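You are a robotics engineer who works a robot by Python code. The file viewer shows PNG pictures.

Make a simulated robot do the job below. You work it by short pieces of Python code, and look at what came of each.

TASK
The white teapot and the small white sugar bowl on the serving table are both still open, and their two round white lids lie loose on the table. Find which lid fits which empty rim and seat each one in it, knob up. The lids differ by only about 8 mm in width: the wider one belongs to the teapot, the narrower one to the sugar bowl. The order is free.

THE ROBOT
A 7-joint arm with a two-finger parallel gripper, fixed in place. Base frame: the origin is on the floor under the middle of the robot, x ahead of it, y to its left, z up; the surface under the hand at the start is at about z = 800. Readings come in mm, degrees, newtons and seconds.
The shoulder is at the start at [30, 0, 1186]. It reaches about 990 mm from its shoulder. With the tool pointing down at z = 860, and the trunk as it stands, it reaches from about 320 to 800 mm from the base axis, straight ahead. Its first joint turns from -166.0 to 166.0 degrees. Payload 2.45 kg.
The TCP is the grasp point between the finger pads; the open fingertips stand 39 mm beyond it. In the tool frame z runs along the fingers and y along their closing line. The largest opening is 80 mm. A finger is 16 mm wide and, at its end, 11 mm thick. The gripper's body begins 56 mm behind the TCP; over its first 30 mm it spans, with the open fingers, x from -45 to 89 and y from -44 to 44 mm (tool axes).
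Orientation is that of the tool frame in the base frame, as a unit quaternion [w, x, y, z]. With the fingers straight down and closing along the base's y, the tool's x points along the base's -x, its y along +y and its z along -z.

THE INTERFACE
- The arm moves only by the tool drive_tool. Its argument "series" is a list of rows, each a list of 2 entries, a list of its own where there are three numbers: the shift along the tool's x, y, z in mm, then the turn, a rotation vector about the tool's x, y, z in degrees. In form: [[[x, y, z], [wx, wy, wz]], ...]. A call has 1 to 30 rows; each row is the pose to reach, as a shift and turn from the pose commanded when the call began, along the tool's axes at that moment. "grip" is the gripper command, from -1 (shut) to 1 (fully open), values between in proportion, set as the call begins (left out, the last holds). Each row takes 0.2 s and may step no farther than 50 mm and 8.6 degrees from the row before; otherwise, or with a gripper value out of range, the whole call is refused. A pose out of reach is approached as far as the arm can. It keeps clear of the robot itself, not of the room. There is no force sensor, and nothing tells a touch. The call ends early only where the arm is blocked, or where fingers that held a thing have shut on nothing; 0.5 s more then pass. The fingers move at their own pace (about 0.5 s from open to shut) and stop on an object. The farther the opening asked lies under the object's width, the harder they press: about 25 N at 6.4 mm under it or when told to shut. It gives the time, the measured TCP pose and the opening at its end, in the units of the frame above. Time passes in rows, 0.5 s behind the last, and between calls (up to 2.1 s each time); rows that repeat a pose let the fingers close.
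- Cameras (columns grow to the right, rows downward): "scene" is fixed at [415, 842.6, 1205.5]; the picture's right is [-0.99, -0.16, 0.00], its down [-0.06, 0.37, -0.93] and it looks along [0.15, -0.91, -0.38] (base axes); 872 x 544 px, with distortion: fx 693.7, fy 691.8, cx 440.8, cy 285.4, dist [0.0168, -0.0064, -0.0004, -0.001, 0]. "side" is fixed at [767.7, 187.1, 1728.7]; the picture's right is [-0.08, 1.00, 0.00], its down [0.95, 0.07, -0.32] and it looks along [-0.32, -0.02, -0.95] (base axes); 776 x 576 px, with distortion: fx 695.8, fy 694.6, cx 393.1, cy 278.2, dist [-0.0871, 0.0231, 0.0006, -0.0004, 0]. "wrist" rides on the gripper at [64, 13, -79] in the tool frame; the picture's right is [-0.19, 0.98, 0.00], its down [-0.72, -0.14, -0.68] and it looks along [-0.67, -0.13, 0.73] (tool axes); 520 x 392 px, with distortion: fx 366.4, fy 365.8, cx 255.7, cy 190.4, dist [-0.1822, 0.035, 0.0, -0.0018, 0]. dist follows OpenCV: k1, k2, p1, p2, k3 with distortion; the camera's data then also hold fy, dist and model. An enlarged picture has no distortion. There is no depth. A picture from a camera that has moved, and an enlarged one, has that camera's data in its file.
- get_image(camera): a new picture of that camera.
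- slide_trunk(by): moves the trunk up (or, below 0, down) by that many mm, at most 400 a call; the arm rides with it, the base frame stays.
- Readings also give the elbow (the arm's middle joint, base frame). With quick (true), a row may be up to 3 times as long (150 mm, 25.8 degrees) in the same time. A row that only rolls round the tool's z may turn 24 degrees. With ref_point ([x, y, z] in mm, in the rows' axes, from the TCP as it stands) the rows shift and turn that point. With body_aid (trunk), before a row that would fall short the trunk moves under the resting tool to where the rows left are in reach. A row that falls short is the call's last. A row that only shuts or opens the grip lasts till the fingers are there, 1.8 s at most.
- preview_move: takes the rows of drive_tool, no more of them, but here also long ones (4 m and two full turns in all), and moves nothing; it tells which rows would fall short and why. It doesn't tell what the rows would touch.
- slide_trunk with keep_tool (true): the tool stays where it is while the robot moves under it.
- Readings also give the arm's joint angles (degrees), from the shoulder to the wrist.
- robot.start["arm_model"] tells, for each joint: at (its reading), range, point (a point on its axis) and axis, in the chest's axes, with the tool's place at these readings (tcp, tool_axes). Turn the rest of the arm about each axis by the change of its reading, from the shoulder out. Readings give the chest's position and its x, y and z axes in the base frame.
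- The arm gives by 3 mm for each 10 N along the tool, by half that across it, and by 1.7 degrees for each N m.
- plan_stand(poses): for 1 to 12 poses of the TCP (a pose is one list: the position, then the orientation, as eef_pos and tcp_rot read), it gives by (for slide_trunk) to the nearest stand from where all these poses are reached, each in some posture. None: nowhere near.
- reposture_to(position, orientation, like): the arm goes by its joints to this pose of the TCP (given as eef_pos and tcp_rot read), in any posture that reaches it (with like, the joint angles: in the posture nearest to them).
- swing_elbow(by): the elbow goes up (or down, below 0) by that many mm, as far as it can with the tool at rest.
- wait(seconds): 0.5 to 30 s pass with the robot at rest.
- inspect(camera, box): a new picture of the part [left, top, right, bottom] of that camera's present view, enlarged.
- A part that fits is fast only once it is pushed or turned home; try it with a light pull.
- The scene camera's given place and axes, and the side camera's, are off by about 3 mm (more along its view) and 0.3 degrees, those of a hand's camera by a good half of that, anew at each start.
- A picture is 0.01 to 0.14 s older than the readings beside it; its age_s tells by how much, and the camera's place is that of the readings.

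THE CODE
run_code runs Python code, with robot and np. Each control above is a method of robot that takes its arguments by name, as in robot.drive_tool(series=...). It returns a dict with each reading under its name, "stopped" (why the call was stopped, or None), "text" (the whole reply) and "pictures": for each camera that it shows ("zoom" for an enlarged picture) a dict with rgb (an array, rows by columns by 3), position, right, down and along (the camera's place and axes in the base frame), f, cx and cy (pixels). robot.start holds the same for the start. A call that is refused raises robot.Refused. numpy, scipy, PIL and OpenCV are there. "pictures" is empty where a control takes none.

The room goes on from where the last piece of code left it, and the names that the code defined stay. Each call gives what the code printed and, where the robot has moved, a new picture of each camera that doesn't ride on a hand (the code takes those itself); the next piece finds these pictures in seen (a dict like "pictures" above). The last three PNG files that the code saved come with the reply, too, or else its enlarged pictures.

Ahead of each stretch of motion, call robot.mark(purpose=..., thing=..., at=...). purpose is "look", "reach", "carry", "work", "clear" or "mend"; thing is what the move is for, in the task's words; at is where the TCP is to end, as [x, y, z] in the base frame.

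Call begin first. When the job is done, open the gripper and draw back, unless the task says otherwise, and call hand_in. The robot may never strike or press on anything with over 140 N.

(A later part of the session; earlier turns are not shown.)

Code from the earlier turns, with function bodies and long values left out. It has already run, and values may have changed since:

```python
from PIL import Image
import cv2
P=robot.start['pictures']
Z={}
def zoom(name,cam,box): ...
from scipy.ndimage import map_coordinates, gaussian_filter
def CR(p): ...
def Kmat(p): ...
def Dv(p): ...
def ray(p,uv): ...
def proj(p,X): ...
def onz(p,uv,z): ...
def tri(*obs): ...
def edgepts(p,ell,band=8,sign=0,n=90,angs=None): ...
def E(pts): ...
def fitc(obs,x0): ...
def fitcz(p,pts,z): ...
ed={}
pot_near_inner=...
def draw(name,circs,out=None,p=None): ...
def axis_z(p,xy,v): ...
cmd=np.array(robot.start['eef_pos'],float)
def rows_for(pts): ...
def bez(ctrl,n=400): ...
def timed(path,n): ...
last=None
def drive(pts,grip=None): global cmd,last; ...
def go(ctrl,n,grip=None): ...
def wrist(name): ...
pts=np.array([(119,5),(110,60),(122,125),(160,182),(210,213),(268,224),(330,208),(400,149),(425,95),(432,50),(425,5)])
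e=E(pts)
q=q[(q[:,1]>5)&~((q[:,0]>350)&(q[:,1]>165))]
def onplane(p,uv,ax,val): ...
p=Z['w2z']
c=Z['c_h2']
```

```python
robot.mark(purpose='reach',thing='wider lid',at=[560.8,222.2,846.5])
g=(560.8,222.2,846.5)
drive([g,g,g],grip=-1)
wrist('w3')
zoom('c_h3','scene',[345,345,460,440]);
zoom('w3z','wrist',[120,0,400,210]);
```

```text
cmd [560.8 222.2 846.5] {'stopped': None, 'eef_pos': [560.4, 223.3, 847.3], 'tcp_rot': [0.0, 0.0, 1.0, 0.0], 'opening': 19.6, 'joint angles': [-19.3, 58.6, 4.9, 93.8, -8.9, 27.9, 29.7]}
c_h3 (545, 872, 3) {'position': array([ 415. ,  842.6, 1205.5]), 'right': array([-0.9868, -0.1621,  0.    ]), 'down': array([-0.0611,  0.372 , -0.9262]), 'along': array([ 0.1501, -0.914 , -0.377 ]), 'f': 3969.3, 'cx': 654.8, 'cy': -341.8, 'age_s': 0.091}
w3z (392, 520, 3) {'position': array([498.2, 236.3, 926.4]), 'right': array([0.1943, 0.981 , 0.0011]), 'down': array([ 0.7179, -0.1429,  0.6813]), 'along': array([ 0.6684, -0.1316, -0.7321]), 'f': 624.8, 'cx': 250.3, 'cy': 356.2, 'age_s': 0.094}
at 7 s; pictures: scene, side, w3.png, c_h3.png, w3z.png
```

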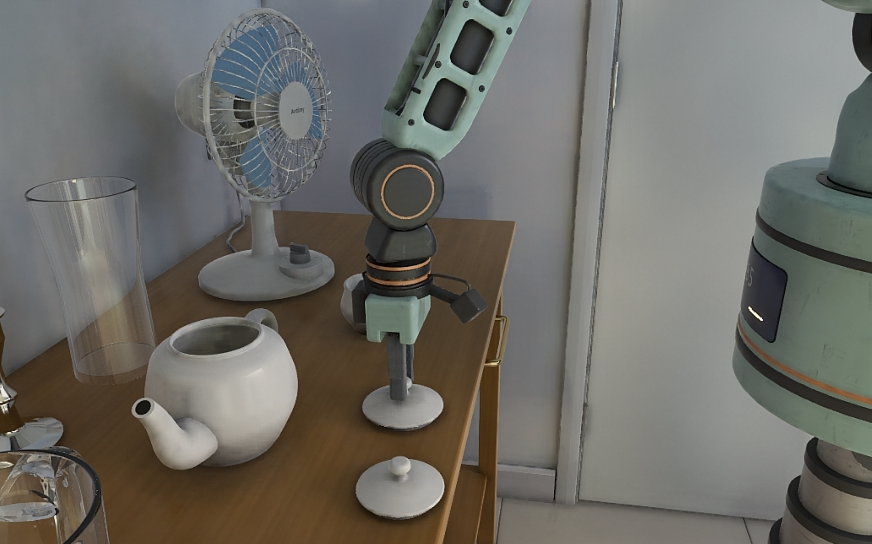

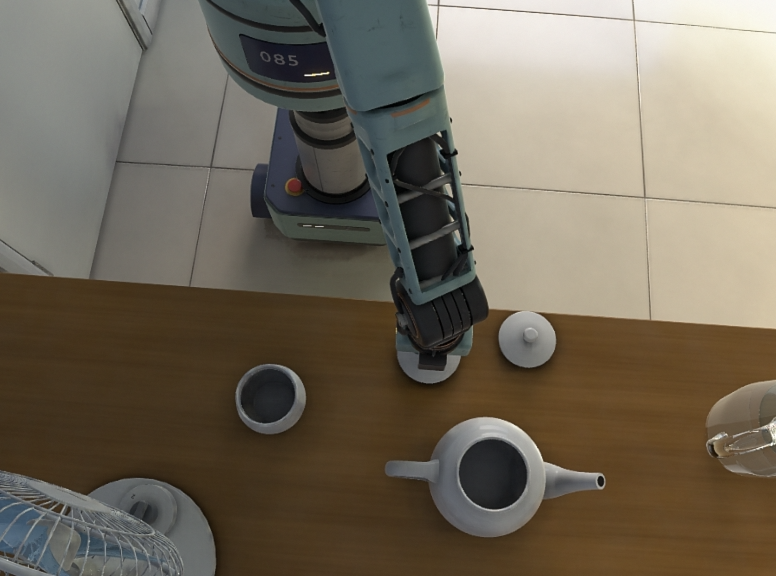

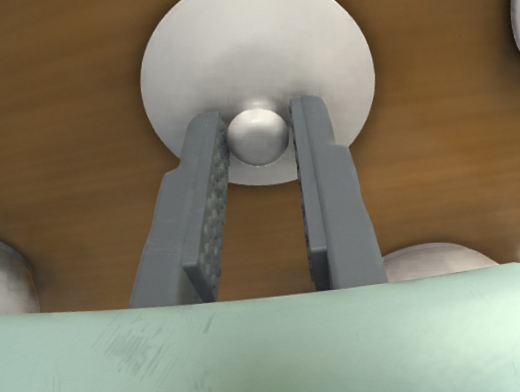

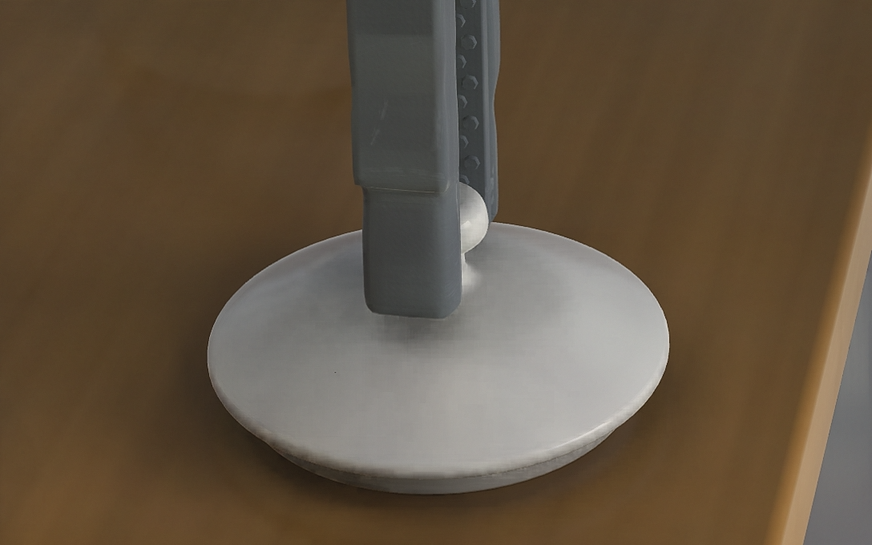

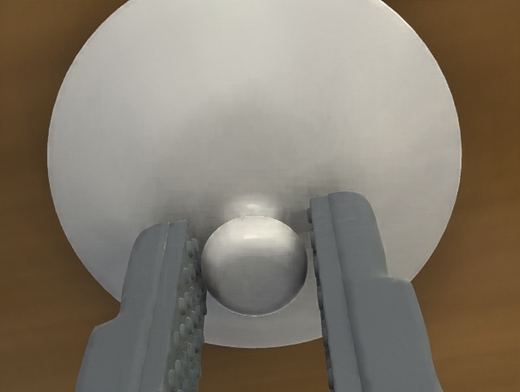

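```python
ctrl=[(560.8,222.2,990),(590,236,1030),(722.3,300,1025),(722.3,300,975)]
b=bez([cmd]+ctrl)
print(np.c_[b[::40],np.linalg.norm(b[::40,:2]-[722,300],axis=1),b[::40,2]-46.5].round(0))
robot.mark(purpose='carry',thing='wider lid to the teapot',at=[722.3,300,956])
go(ctrl,16)
wrist('w4')
zoom('c_h4','scene',[145,275,295,375]);
zoom('s_h4','side',[415,400,575,550]);
```

```text
[[ 561.  222.  846.  179.  800.]
 [ 563.  223.  898.  177.  852.]
 [ 570.  226.  938.  169.  892.]
 [ 582.  232.  969.  155.  922.]
 [ 600.  241.  990.  135.  944.]
 [ 623.  252. 1004.  111.  957.]
 [ 648.  264. 1010.   82.  964.]
 [ 674.  277. 1010.   53.  964.]
 [ 698.  288. 1004.   27.  957.]
 [ 716.  297.  992.    7.  945.]]
cmd [722.3 300.  975. ] {'stopped': 'stopped in row 9: the held thing left the tool; the commanded pose is now the measured one', 'eef_pos': [597.8, 240.8, 986.9], 'tcp_rot': [0.0, 0.0, 1.0, 0.0], 'opening': 0.0, 'joint angles': [-17.7, 47.8, 8.0, 88.0, -8.4, 44.8, 29.0]}
clock: 8.5
eef_pos: [597.8, 240.8, 986.9]
tcp_rot: [0.0, 0.0, 1.0, 0.0]
opening: 0.0
joint angles: [-17.7, 47.8, 8.0, 88.0, -8.4, 44.8, 29.0]
elbow: [340.8, 103.1, 1427.7]
joints allow a turn about the tool's z of: [190.0, -240.0]
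trunk travel left (down, up): [-215.0, 325.0]
chest position: [0.1, 0.9, 1185.7]
chest axes: [[1.0, -0.0001, -0.0004], [0.0001, 1.0, -0.0001], [0.0004, 0.0001, 1.0]]
stopped in row 9: the held thing left the tool; the commanded pose is now the measured one
c_h4 (545, 872, 3) {'position': array([ 415. ,  842.6, 1205.5]), 'right': array([-0.9868, -0.1621,  0.    ]), 'down': array([-0.0611,  0.372 , -0.9262]), 'along': array([ 0.1501, -0.914 , -0.377 ]), 'f': 3775.3, 'cx': 1633.8, 'cy': 56.4, 'age_s': 0.078}
s_h4 (577, 776, 3) {'position': array([ 767.7,  187.1, 1728.7]), 'right': array([-0.0752,  0.9972,  0.    ]), 'down': array([ 0.9452,  0.0712, -0.3185]), 'along': array([-0.3176, -0.0239, -0.9479]), 'f': 2590.7, 'cx': 1.9, 'cy': -455.6, 'age_s': 0.097}
at 9 s; pictures: scene, side, w4.png, c_h4.png, s_h4.png
```

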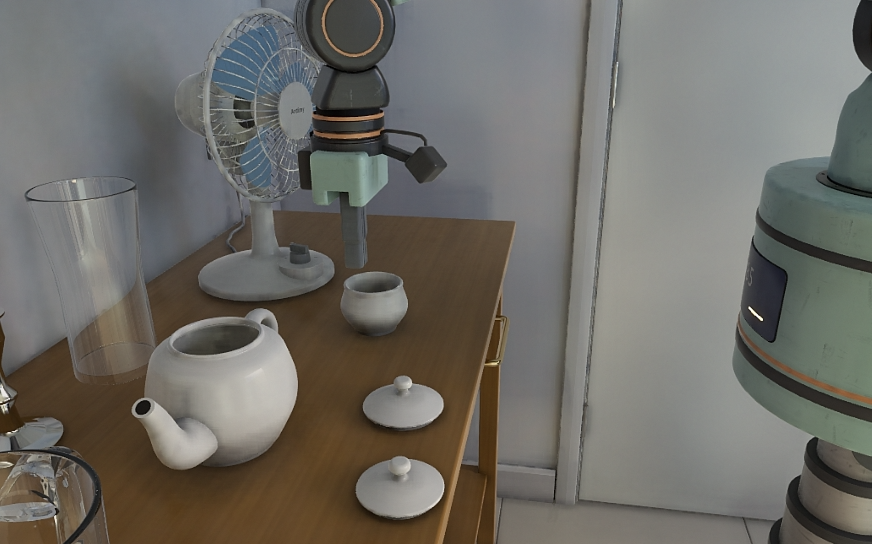

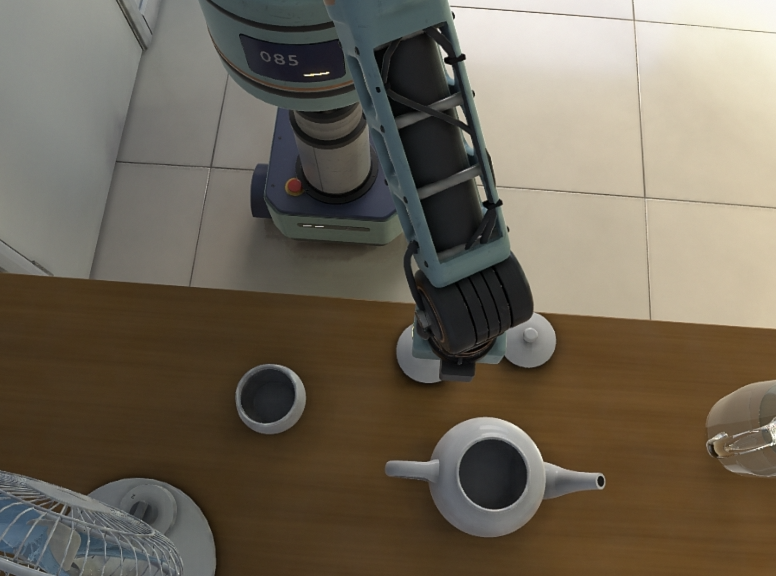

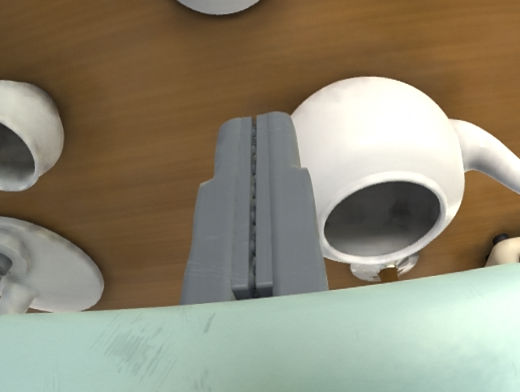

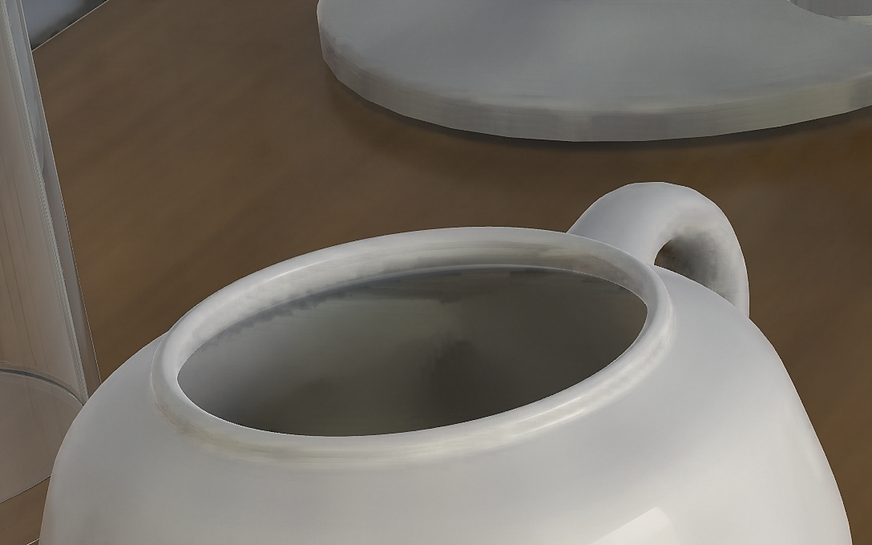

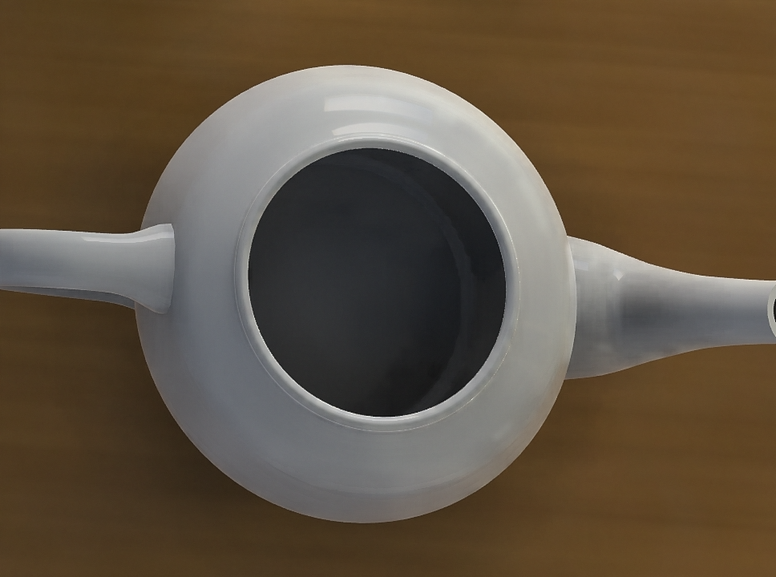

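```python
cmd=np.array(last['eef_pos'],float)
zoom('c_l1b','scene',[350,355,460,445]);
zoom('c_f0','scene',[310,190,400,280]);
zoom('w4z','wrist',[280,65,480,290]);
q=edgepts(Z['c_l1b'],E(ed['c_l1'][1]),band=9,sign=-1)
print(fitcz(Z['c_l1b'],q,807.9),fitcz(*ed['c_l1'],807.9))
p=Z['w3z'];c=Z['c_h3']
print('tips wrist',onplane(p,[(187,220),(310,199)],0,p['position'][0]+56))
print('knob wrist',onplane(p,[(254.5,266)],0,p['position'][0]+64))
print('near tip',onplane(c,[(366,308),(412,317),(461,310)],1,222.7+21))
print(Z['w4']['position'],Z['w4z']['position'])
```

```text
c_l1b (545, 872, 3) {'position': array([ 415. ,  842.6, 1205.5]), 'right': array([-0.9868, -0.1621,  0.    ]), 'down': array([-0.0611,  0.372 , -0.9262]), 'along': array([ 0.1501, -0.914 , -0.377 ]), 'f': 4192.1, 'cx': 651.8, 'cy': -421.8, 'age_s': 0.078}
c_f0 (545, 872, 3) {'position': array([ 415. ,  842.6, 1205.5]), 'right': array([-0.9868, -0.1621,  0.    ]), 'down': array([-0.0611,  0.372 , -0.9262]), 'along': array([ 0.1501, -0.914 , -0.377 ]), 'f': 4192.1, 'cx': 953.9, 'cy': 577.5, 'age_s': 0.078}
w4z (392, 520, 3) {'position': array([ 534.8,  254. , 1064.5]), 'right': array([1.944e-01, 9.809e-01, 8.000e-04]), 'down': array([ 0.7201, -0.1433,  0.6789]), 'along': array([ 0.6661, -0.1314, -0.7343]), 'f': 575.1, 'cx': 44.8, 'cy': 219.1, 'age_s': 0.081}
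(array([558. , 218.6,  44. ]), np.float64(0.98)) (array([558.2, 219.1,  44. ]), np.float64(0.68))
tips wrist [[554.2 213.6 826.2]
 [554.2 236.1 826.5]]
knob wrist [[562.2 224.5 832.5]]
near tip [[565.9 243.7 829.2]
 [557.4 243.7 828.1]
 [548.4 243.7 830.5]]
[ 534.8  254.  1064.5] [ 534.8  254.  1064.5]
at 9 s; pictures: c_l1b.png, c_f0.png, w4z.png
```

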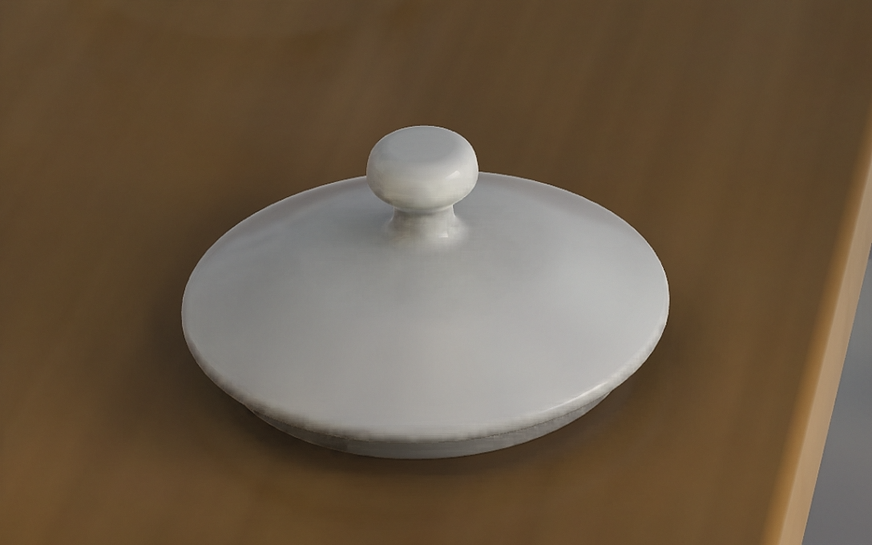

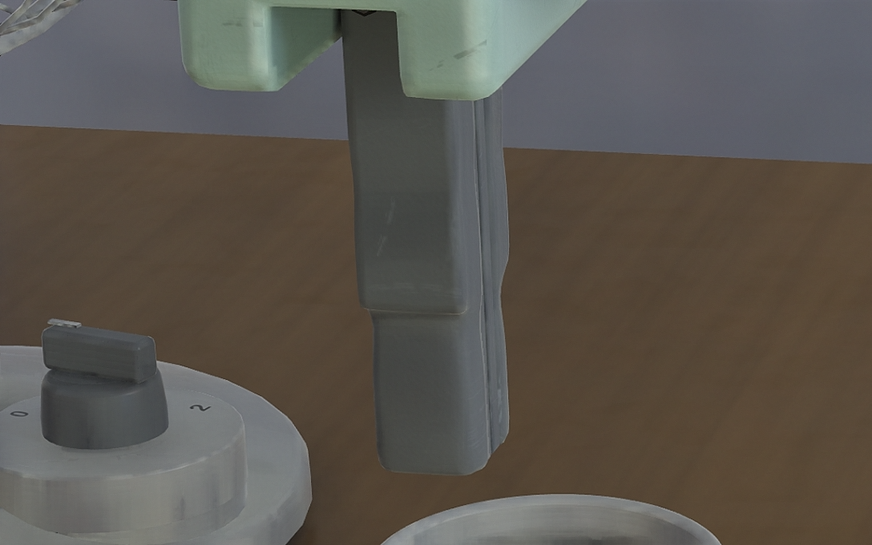

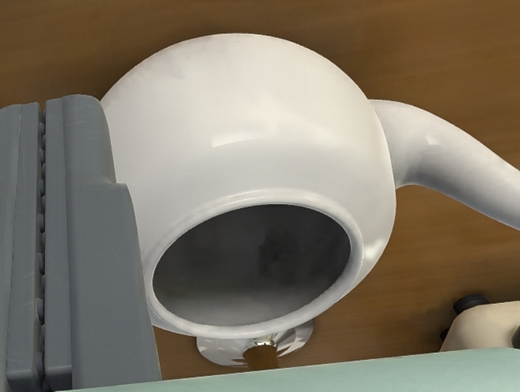

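```python
def crop(n,box,s):
    return np.array(Image.fromarray(Z[n]['rgb']).crop(box).resize(((box[2]-box[0])*s,(box[3]-box[1])*s),Image.BICUBIC))
Image.fromarray(np.hstack([crop('w3',(170,80,350,310),3),crop('w4',(170,80,350,310),3)])).save('a.png')
Image.fromarray(crop('w3z',(160,180,360,350),5)).save('b.png')
p=Z['w4z']
pts=np.array([(152,290),(170,252),(215,218),(280,204),(330,216),(351,246),(338,282),(295,312),(230,326),(175,316)])
q=edgepts(p,E(pts),band=5,sign=1); ed['w_pot']=(p,q)
far=q[q[:,1]>290-(q[:,0]-152)*0.22]
for z in [911,914,917]: print(z,fitcz(p,far,z),fitcz(p,q,z))
print(last['clock'])
```

```text
911 (array([714.9, 299.8,  38.4]), np.float64(0.17)) (array([717.7, 300.3,  36.6]), np.float64(0.85))
914 (array([711.4, 298.9,  37.7]), np.float64(0.16)) (array([714.1, 299.4,  35.9]), np.float64(0.83))
917 (array([707.9, 298. ,  36.9]), np.float64(0.16)) (array([710.5, 298.4,  35.1]), np.float64(0.82))
8.5
at 9 s; pictures: a.png, b.png
```

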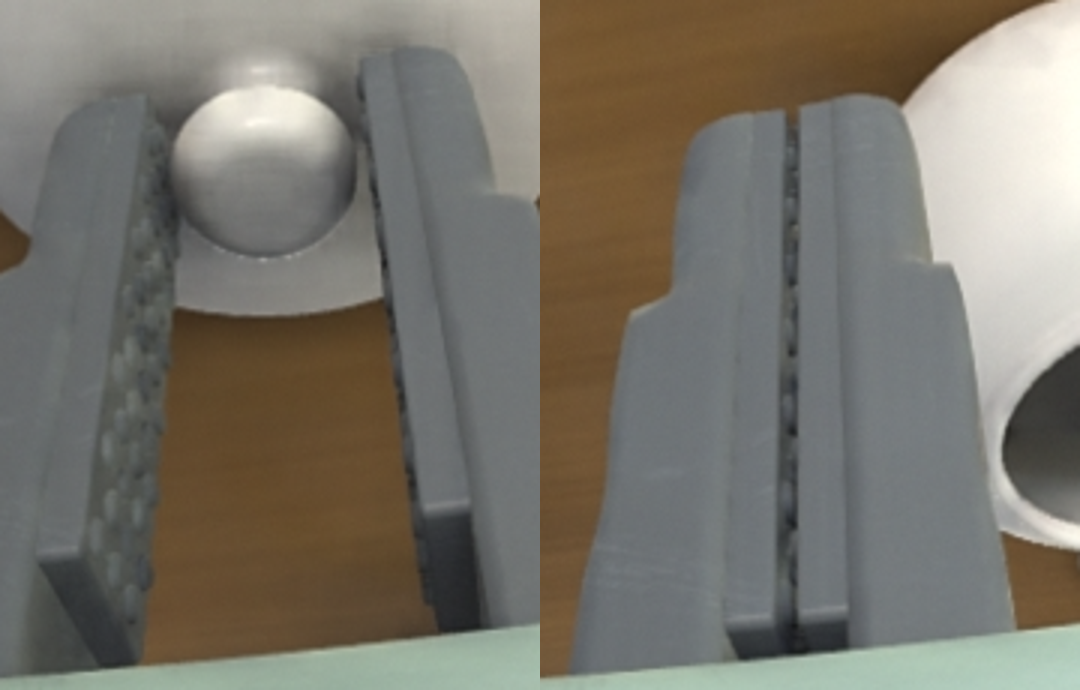

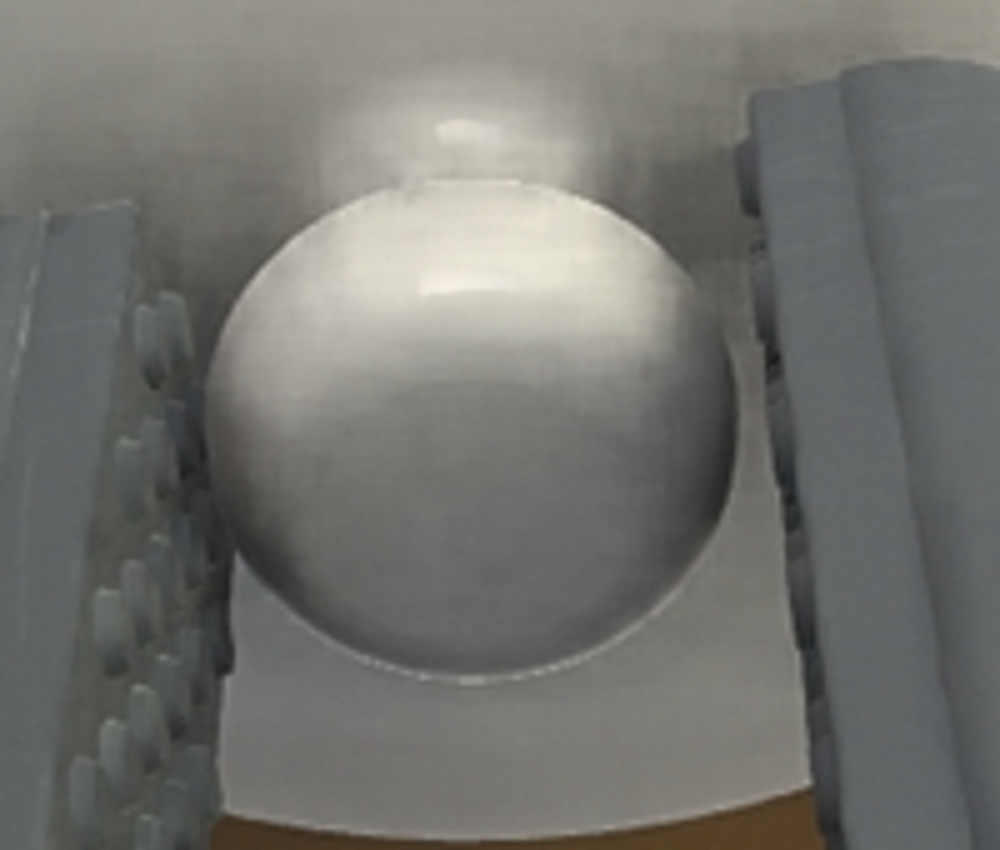

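```python
r=robot.get_image(camera='wrist'); print(r['text']); Z['w5']=r['pictures']['wrist']
print(Z['w5']['position'],Z['w5']['along'])
def shift(a,b,box):
    A=cv2.cvtColor(Z[a]['rgb'],cv2.COLOR_RGB2GRAY)[box[1]:box[3],box[0]:box[2]].astype(np.float32)
    B=cv2.cvtColor(Z[b]['rgb'],cv2.COLOR_RGB2GRAY)[box[1]:box[3],box[0]:box[2]].astype(np.float32)
    W=np.eye(2,3,dtype=np.float32)
    return cv2.findTransformECC(A,B,W,cv2.MOTION_TRANSLATION)[1][:,2]
print('w4->w5',shift('w4','w5',(330,70,470,260)))
print('lid h2->h3',shift('c_h2','c_h3',(520,220,700,500)))
for n in ['c_l1','c_h2','c_h3','c_l1b']:
    p=Z[n]; t=np.radians(np.linspace(-20,200,60))
    uv=proj(p,np.c_[558.2+43.7*np.cos(t),219.1+43.7*np.sin(t),np.full(60,807.9)])
    t=np.radians(np.linspace(0,360,60)); e=E(proj(p,np.c_[558.2+43.7*np.cos(t),219.1+43.7*np.sin(t),np.full(60,807.9)]))
    q=edgepts(p,e,band=7,sign=-1); X=onz(p,q,807.9); q=q[abs(X[:,0]-558+0.23*(X[:,1]-219))>22]
    print(n,fitcz(p,q,807.9))
```

```text
taken
[ 534.8  254.  1064.5] [ 0.6661 -0.1314 -0.7343]
w4->w5 [-0.00314852  0.00539166]
lid h2->h3 [ 0.01216506 -0.01282021]
c_l1 (array([558.3, 219.1,  43.6]), np.float64(0.58))
c_h2 (array([558.3, 219.1,  43.6]), np.float64(0.58))
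c_h3 (array([558.3, 219.1,  43.6]), np.float64(0.58))
c_l1b (array([558. , 218.6,  43.7]), np.float64(0.6))
at 9 s; pictures: none, as the robot has not moved
```

```python
c=Z['c_f0']
print('near tip',onplane(c,[(379,464),(430,473),(488,464)],1,240.8+11))
r=robot.preview_move(series=rows_for([(560.5,221.7,900),(560.5,221.7,845)])); print(r['text'], r.keys())
print(onplane(Z['w4'],[(251.5,117),(257,115.5)],0,534.8+56))
```

```text
near tip [[603.1 251.8 975. ]
 [594.9 251.8 974. ]
 [585.5 251.8 976. ]]
every row is in reach dict_keys(['stopped', 'text', 'every row is in reach', 'pictures'])
[[590.8 241.7 970.3]
 [590.8 243.4 970. ]]
at 9 s; pictures: scene, side
```

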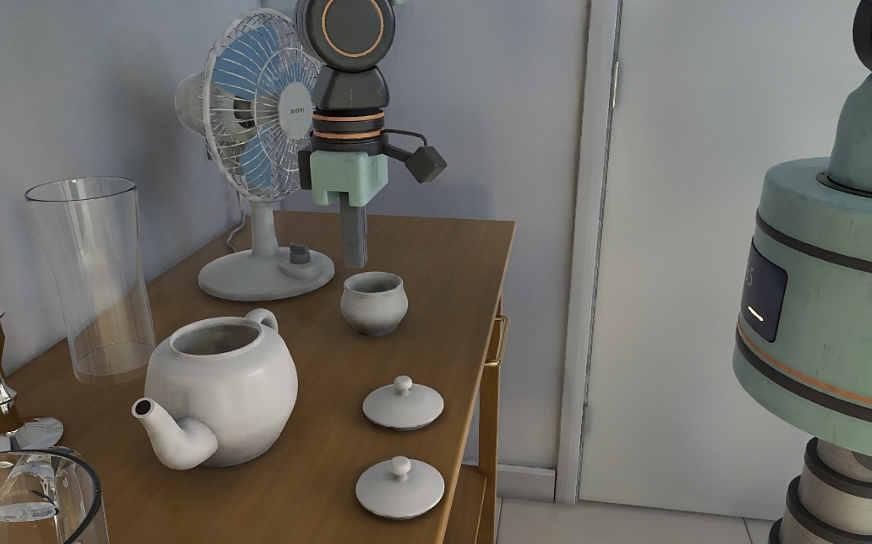

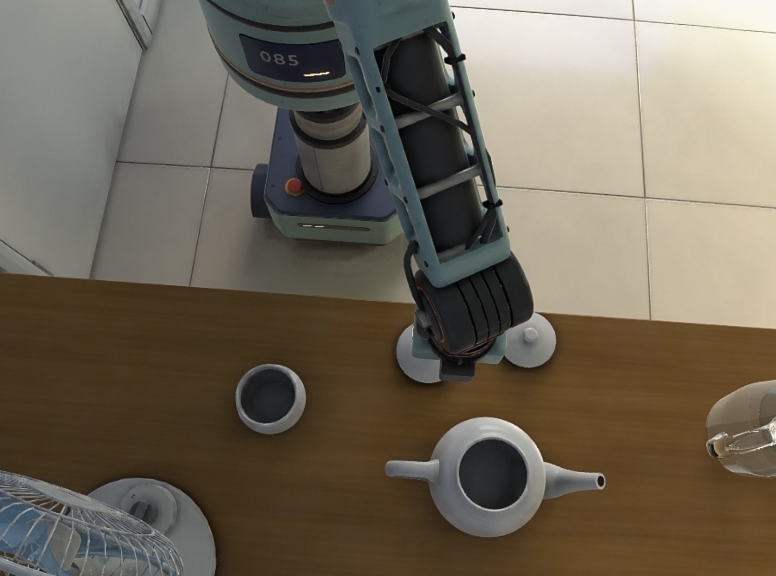

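```python
def drive(pts,grip=None):
    global cmd,last
    kw={} if grip is None else {'grip':grip}
    r=robot.drive_tool(series=rows_for(pts),**kw)
    cmd=np.array(r['eef_pos'] if r['stopped'] else pts[-1],float); last=r
    print('cmd',cmd,{k:r[k] for k in ['clock','stopped','eef_pos','tcp_rot','opening']})
    return r
robot.mark(purpose='mend',thing='wider lid',at=[560.6,221.7,846])
go([(560.6,221.7,930),(560.6,221.7,920),(560.6,221.7,890),(560.6,221.7,846)],13,grip=-0.25)
wrist('w6')
zoom('c_h6','scene',[345,345,460,440]);
zoom('w6z','wrist',[150,60,380,260]);
```

```text
cmd [560.6 221.7 846. ] {'clock': 11.5, 'stopped': None, 'eef_pos': [561.2, 222.1, 845.4], 'tcp_rot': [0.0, 0.0, 1.0, 0.0], 'opening': 29.9}
c_h6 (545, 872, 3) {'position': array([ 415. ,  842.6, 1205.5]), 'right': array([-0.9868, -0.1621,  0.    ]), 'down': array([-0.0611,  0.372 , -0.9262]), 'along': array([ 0.1501, -0.914 , -0.377 ]), 'f': 3969.3, 'cx': 654.8, 'cy': -341.8, 'age_s': 0.093}
w6z (392, 520, 3) {'position': array([498.9, 234.9, 924.5]), 'right': array([ 1.947e-01,  9.808e-01, -7.000e-04]), 'down': array([ 0.7187, -0.1422,  0.6806]), 'along': array([ 0.6675, -0.1331, -0.7327]), 'f': 686.7, 'cx': 240.3, 'cy': 256.9, 'age_s': 0.096}
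at 12 s; pictures: scene, side, w6.png, c_h6.png, w6z.png
```

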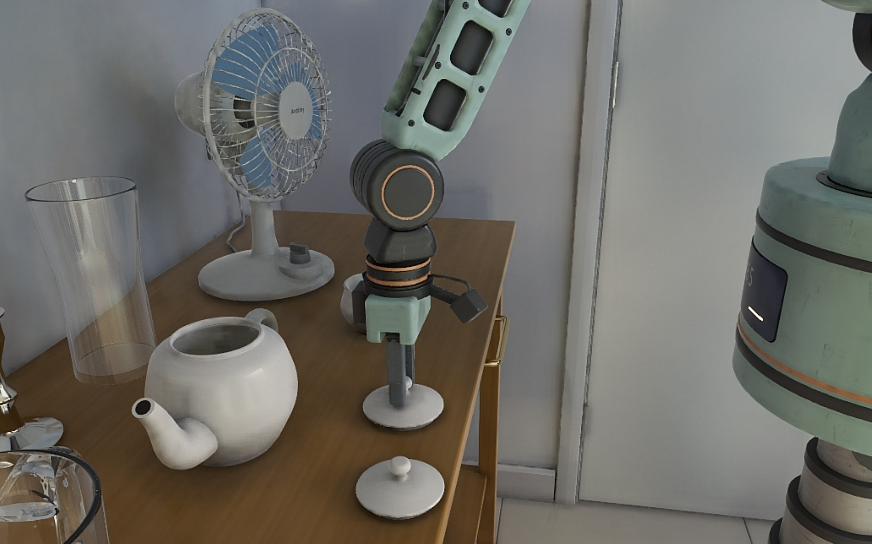

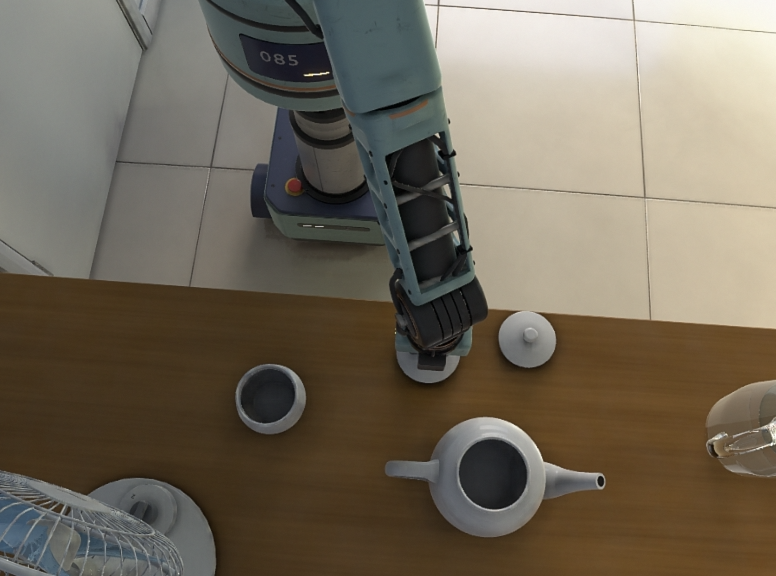

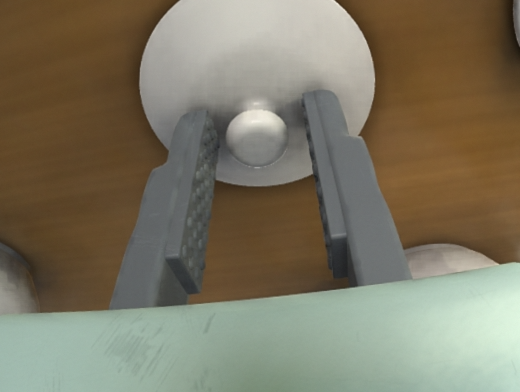

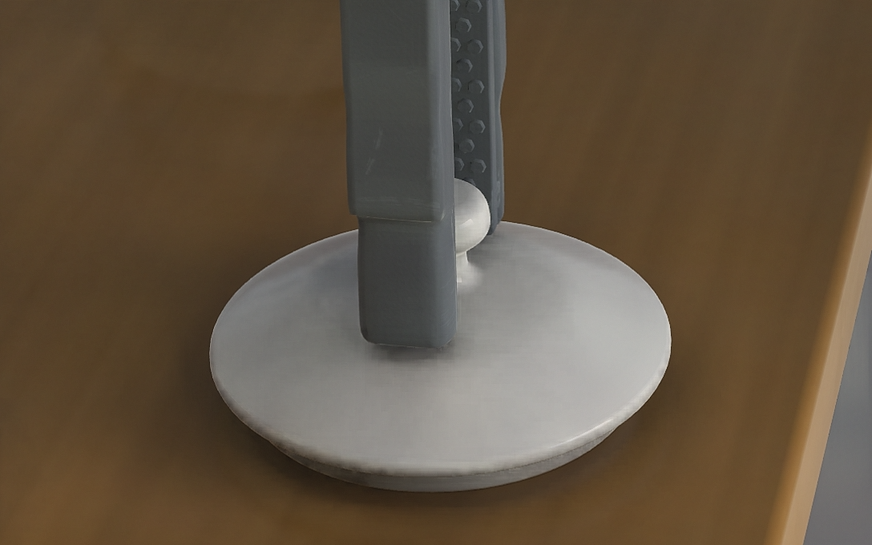

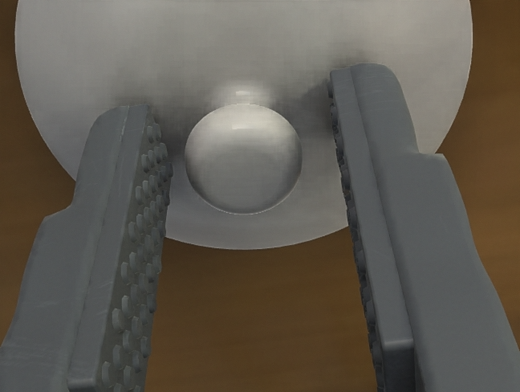

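```python
robot.mark(purpose='mend',thing='wider lid',at=[560.7,221.5,844])
g=(560.7,221.5,844)
drive([(560.7,221.6,845.3),(560.7,221.5,844.6),g,g,g,g,g],grip=-1)
wrist('w7')
zoom('c_h7','scene',[345,345,460,440]);
zoom('w7z','wrist',[120,0,400,210]);
print('lid shift',shift('c_h6','c_h7',(520,220,700,500)))
```

```text
cmd [560.7 221.5 844. ] {'clock': 13.5, 'stopped': None, 'eef_pos': [561.4, 221.8, 845.3], 'tcp_rot': [0.0, 0.001, 1.0, 0.001], 'opening': 19.2}
c_h7 (545, 872, 3) {'position': array([ 415. ,  842.6, 1205.5]), 'right': array([-0.9868, -0.1621,  0.    ]), 'down': array([-0.0611,  0.372 , -0.9262]), 'along': array([ 0.1501, -0.914 , -0.377 ]), 'f': 3969.3, 'cx': 654.8, 'cy': -341.8, 'age_s': 0.103}
w7z (392, 520, 3) {'position': array([498.5, 233.8, 924.4]), 'right': array([0.194, 0.981, 0.004]), 'down': array([ 0.7194, -0.1451,  0.6793]), 'along': array([ 0.6669, -0.1289, -0.7339]), 'f': 624.8, 'cx': 250.3, 'cy': 356.2, 'age_s': 0.073}
lid shift [0.8109319  0.21839204]
at 14 s; pictures: scene, side, w7.png, c_h7.png, w7z.png
```

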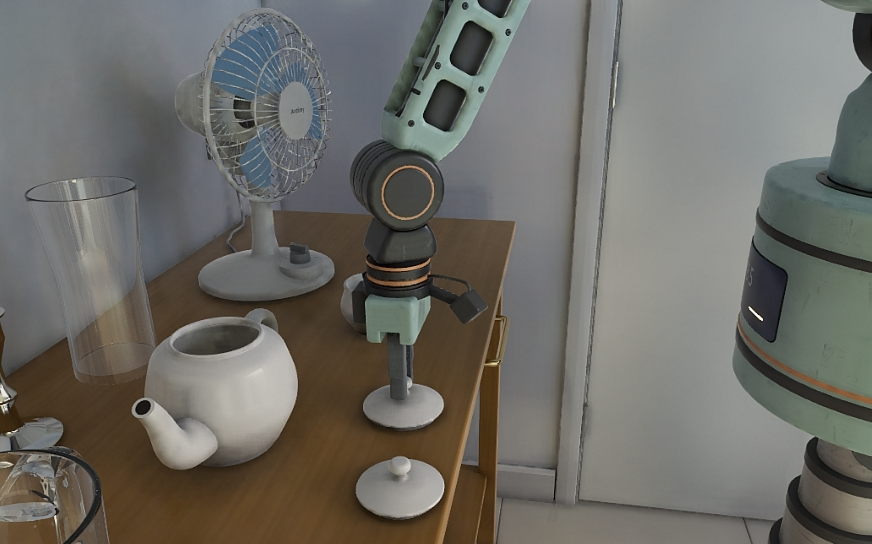

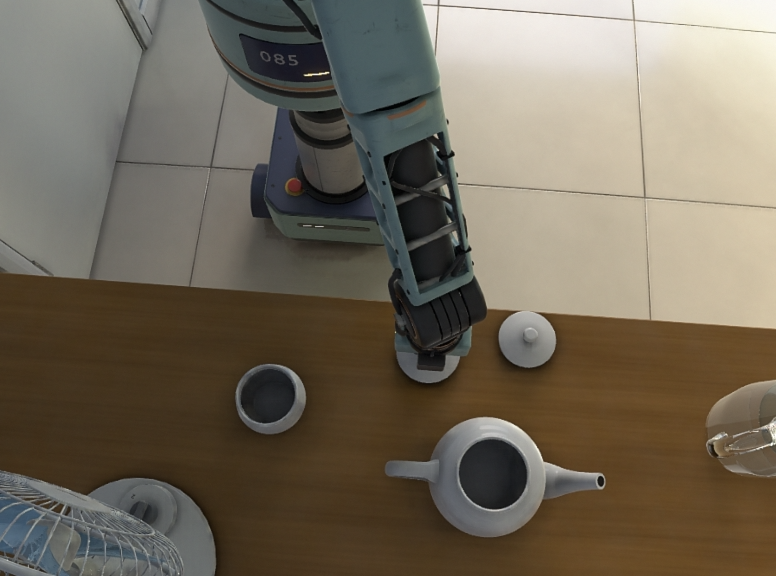

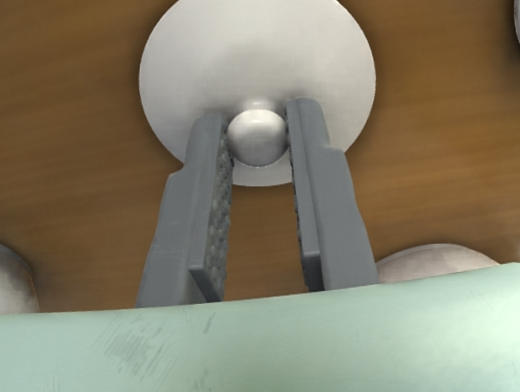

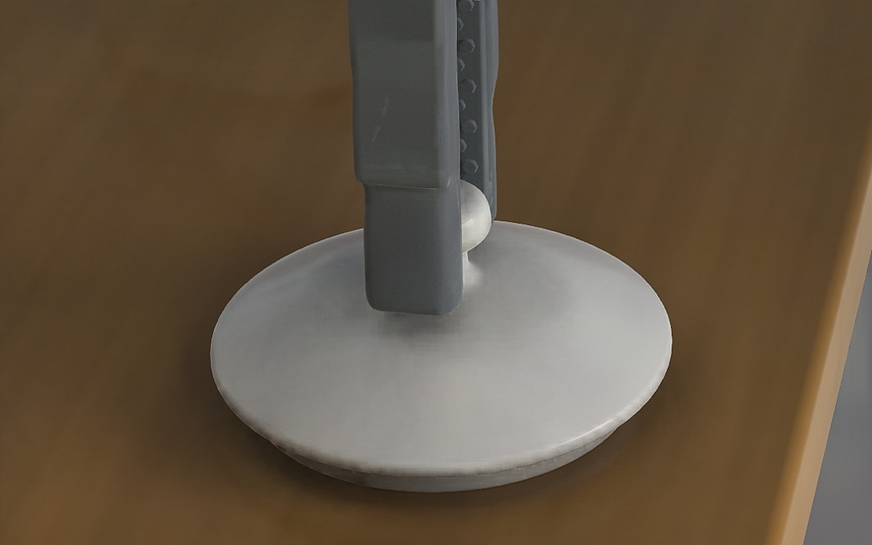

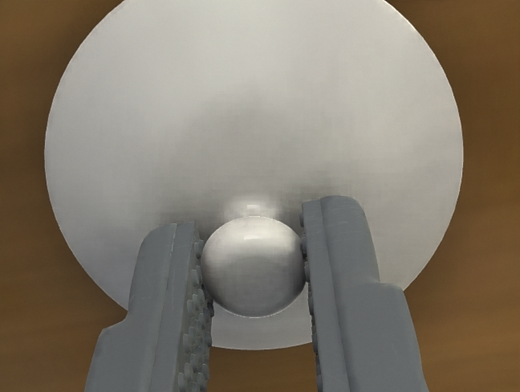

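```python
robot.mark(purpose='carry',thing='wider lid to the teapot',at=[722.3,300,956])
go([(560.7,221.5,866)],5)
wrist('w8')
zoom('c_h8','scene',[345,335,460,430]);
zoom('w8z','wrist',[120,0,400,210]);
```

```text
cmd [560.7 221.5 866. ] {'clock': 15.0, 'stopped': None, 'eef_pos': [560.1, 221.4, 867.0], 'tcp_rot': [0.0, 0.0, 1.0, 0.0], 'opening': 19.2}
c_h8 (545, 872, 3) {'position': array([ 415. ,  842.6, 1205.5]), 'right': array([-0.9868, -0.1621,  0.    ]), 'down': array([-0.0611,  0.372 , -0.9262]), 'along': array([ 0.1501, -0.914 , -0.377 ]), 'f': 3969.3, 'cx': 654.8, 'cy': -284.5, 'age_s': 0.083}
w8z (392, 520, 3) {'position': array([498.7, 233.4, 945.3]), 'right': array([ 1.954e-01,  9.807e-01, -3.000e-04]), 'down': array([ 0.7195, -0.1431,  0.6795]), 'along': array([ 0.6665, -0.133 , -0.7336]), 'f': 624.8, 'cx': 250.3, 'cy': 356.2, 'age_s': 0.086}
at 15 s; pictures: scene, side, w8.png, c_h8.png, w8z.png
```

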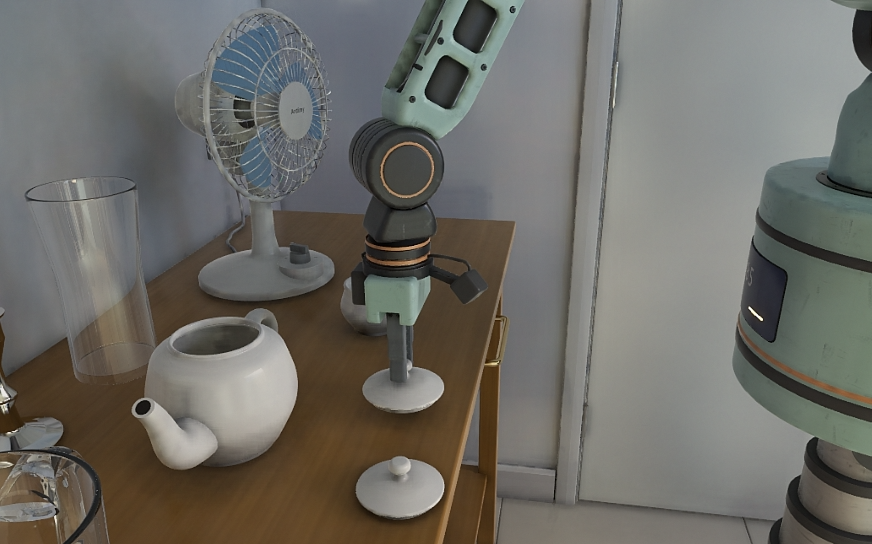

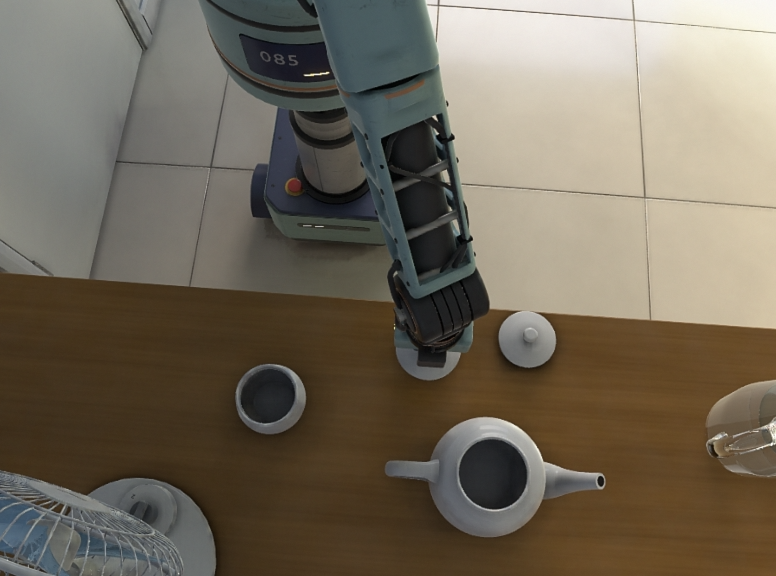

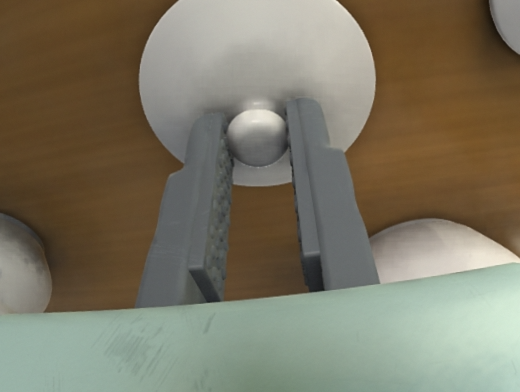

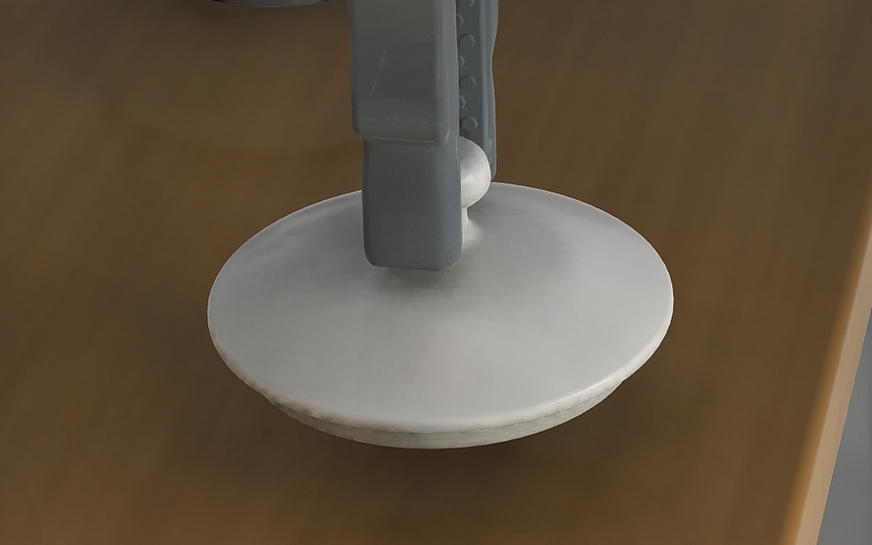

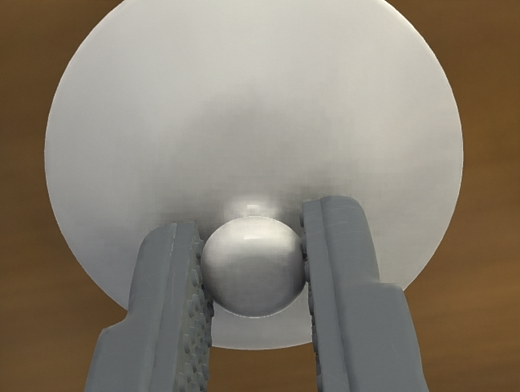

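```python
ctrl=[(560.7,221.5,990),(590,236,1020),(722,299.5,1020),(722,299.5,973)]
go(ctrl,17)
wrist('w9')
zoom('c_h9','scene',[145,275,295,375]);
zoom('s_h9','side',[415,400,575,550]);
```

```text
cmd [722.  299.5 973. ] {'clock': 19.2, 'stopped': None, 'eef_pos': [721.5, 300.0, 974.1], 'tcp_rot': [0.0, 0.0, 1.0, 0.0], 'opening': 19.2}
c_h9 (545, 872, 3) {'position': array([ 415. ,  842.6, 1205.5]), 'right': array([-0.9868, -0.1621,  0.    ]), 'down': array([-0.0611,  0.372 , -0.9262]), 'along': array([ 0.1501, -0.914 , -0.377 ]), 'f': 3775.3, 'cx': 1633.8, 'cy': 56.4, 'age_s': 0.088}
s_h9 (577, 776, 3) {'position': array([ 767.7,  187.1, 1728.7]), 'right': array([-0.0752,  0.9972,  0.    ]), 'down': array([ 0.9452,  0.0712, -0.3185]), 'along': array([-0.3176, -0.0239, -0.9479]), 'f': 2590.7, 'cx': 1.9, 'cy': -455.6, 'age_s': 0.073}
at 19 s; pictures: scene, side, w9.png, c_h9.png, s_h9.png
```

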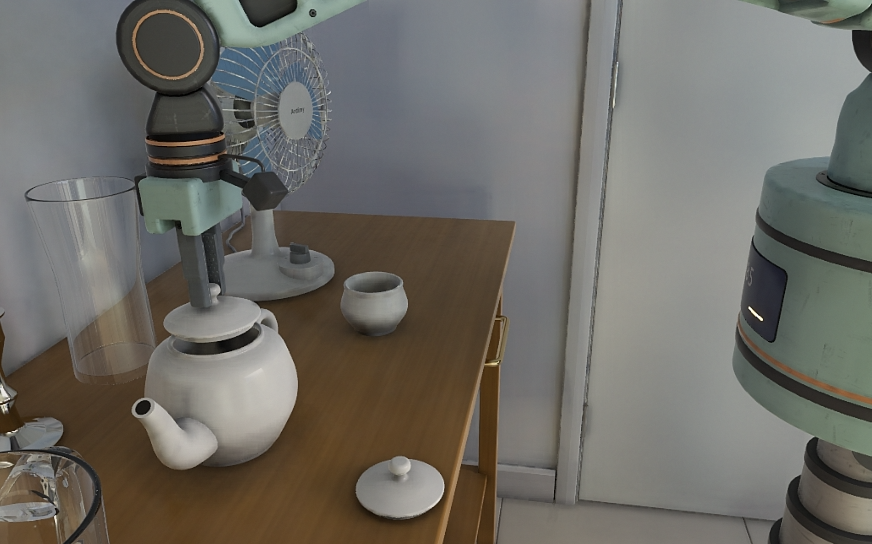

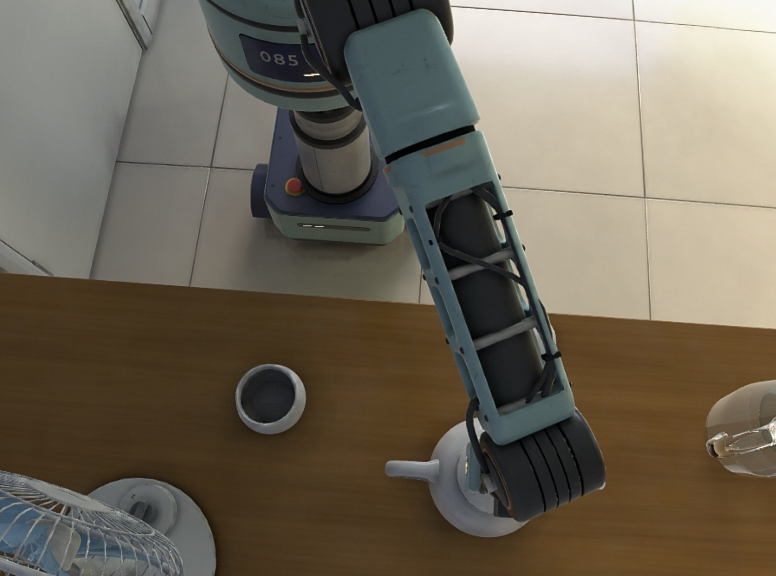

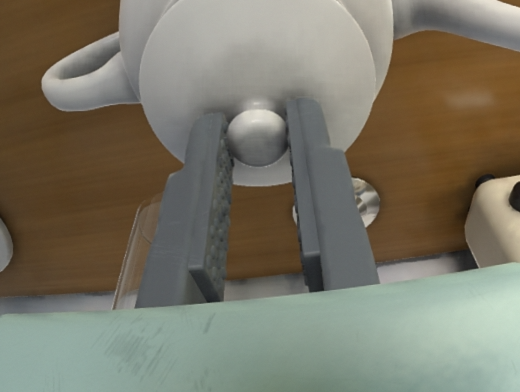

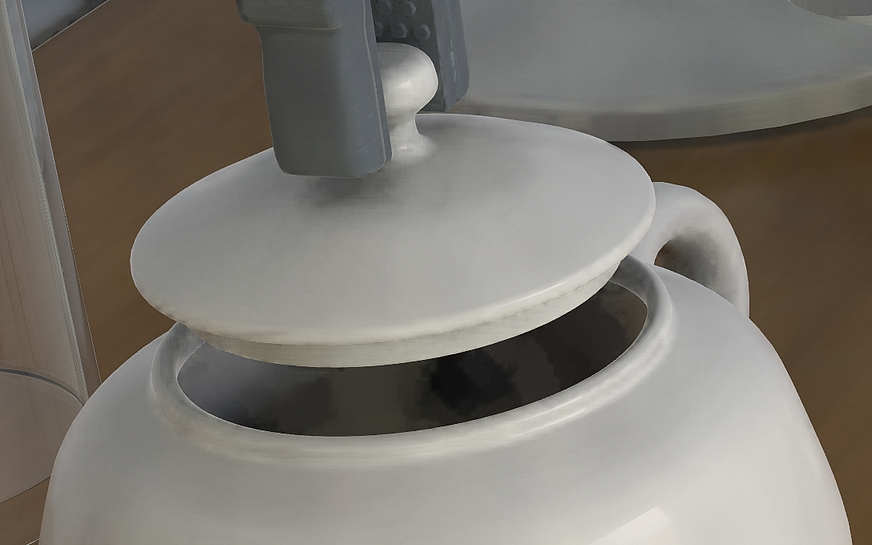

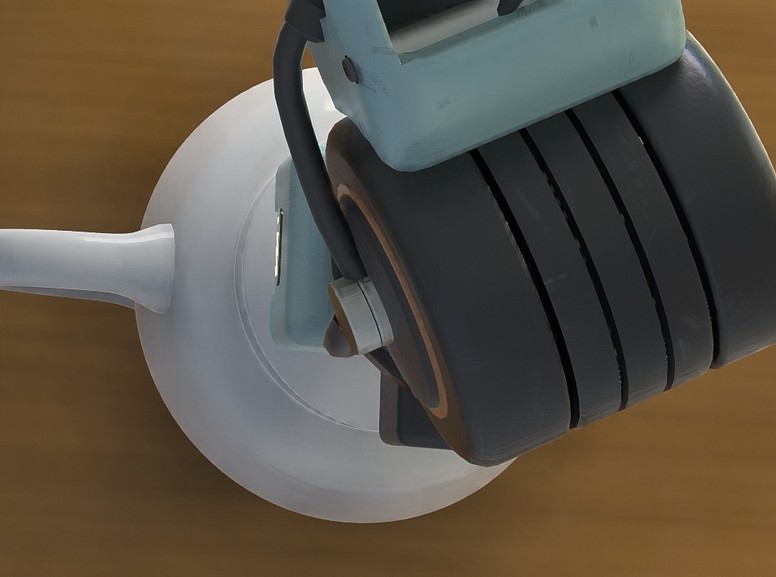

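```python
zoom('s_h9b','side',[445,430,545,520]);
def circ(c,t): 
    t=np.radians(t); return np.c_[c[0]+c[3]*np.cos(t),c[1]+c[3]*np.sin(t),np.full(len(t),c[2])]
def cedge(p,c,t,band=6,sign=0):
    g=gaussian_filter(p['rgb'].astype(float),(1,1,0))[...,2]
    t=np.array(t,float);a=proj(p,circ(c,t));b=proj(p,circ(c,t+.5));ctr=proj(p,c[:3])[0]
    out=[]
    for q,q2 in zip(a,b):
        d=q2-q;nn=np.array([d[1],-d[0]]);nn/=np.linalg.norm(nn)
        if nn@(q-ctr)<0: nn=-nn
        s=np.arange(-band,band+.01,.25);pts=q+s[:,None]*nn
        v=map_coordinates(g,[pts[:,1],pts[:,0]],order=1);dv=np.gradient(gaussian_filter(v,2))
        out.append(pts[np.argmax(dv*sign if sign else abs(dv))])
    return np.array(out)
c=Z['c_h9']
lp=np.array([(131,265),(145,222),(190,185),(260,152),(430,113),(500,116),(580,130),(635,160),(655,200),(643,238),(600,271),(520,309),(420,336),(320,345),(230,338),(170,317),(140,291)])
for z in [934,935.5,937]: print(z,fitcz(c,lp,z))
for z in [914.8]: print('pot',fitcz(Z['c_pot'],pot_near_inner,z))
draw('s_h9b',[(720.5,297.2,935.8,43.3)],'a.png')
draw('c_h9',[(720.5,297.2,935.8,43.3),(720.5,297.2,914.8,39),(720.5,297.2,927.8,37.5)],'b.png')
```

```text
s_h9b (577, 776, 3) {'position': array([ 767.7,  187.1, 1728.7]), 'right': array([-0.0752,  0.9972,  0.    ]), 'down': array([ 0.9452,  0.0712, -0.3185]), 'along': array([-0.3176, -0.0239, -0.9479]), 'f': 4321.1, 'cx': -252.7, 'cy': -948.2, 'age_s': 0.073}
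934 (array([720.7, 293.8,  45. ]), np.float64(1.65))
935.5 (array([719. , 296.8,  44.8]), np.float64(1.64))
937 (array([717.3, 299.8,  44.5]), np.float64(1.64))
pot (array([719.4, 296.1,  39.4]), np.float64(0.32))
at 19 s; pictures: s_h9b.png, a.png, b.png
```

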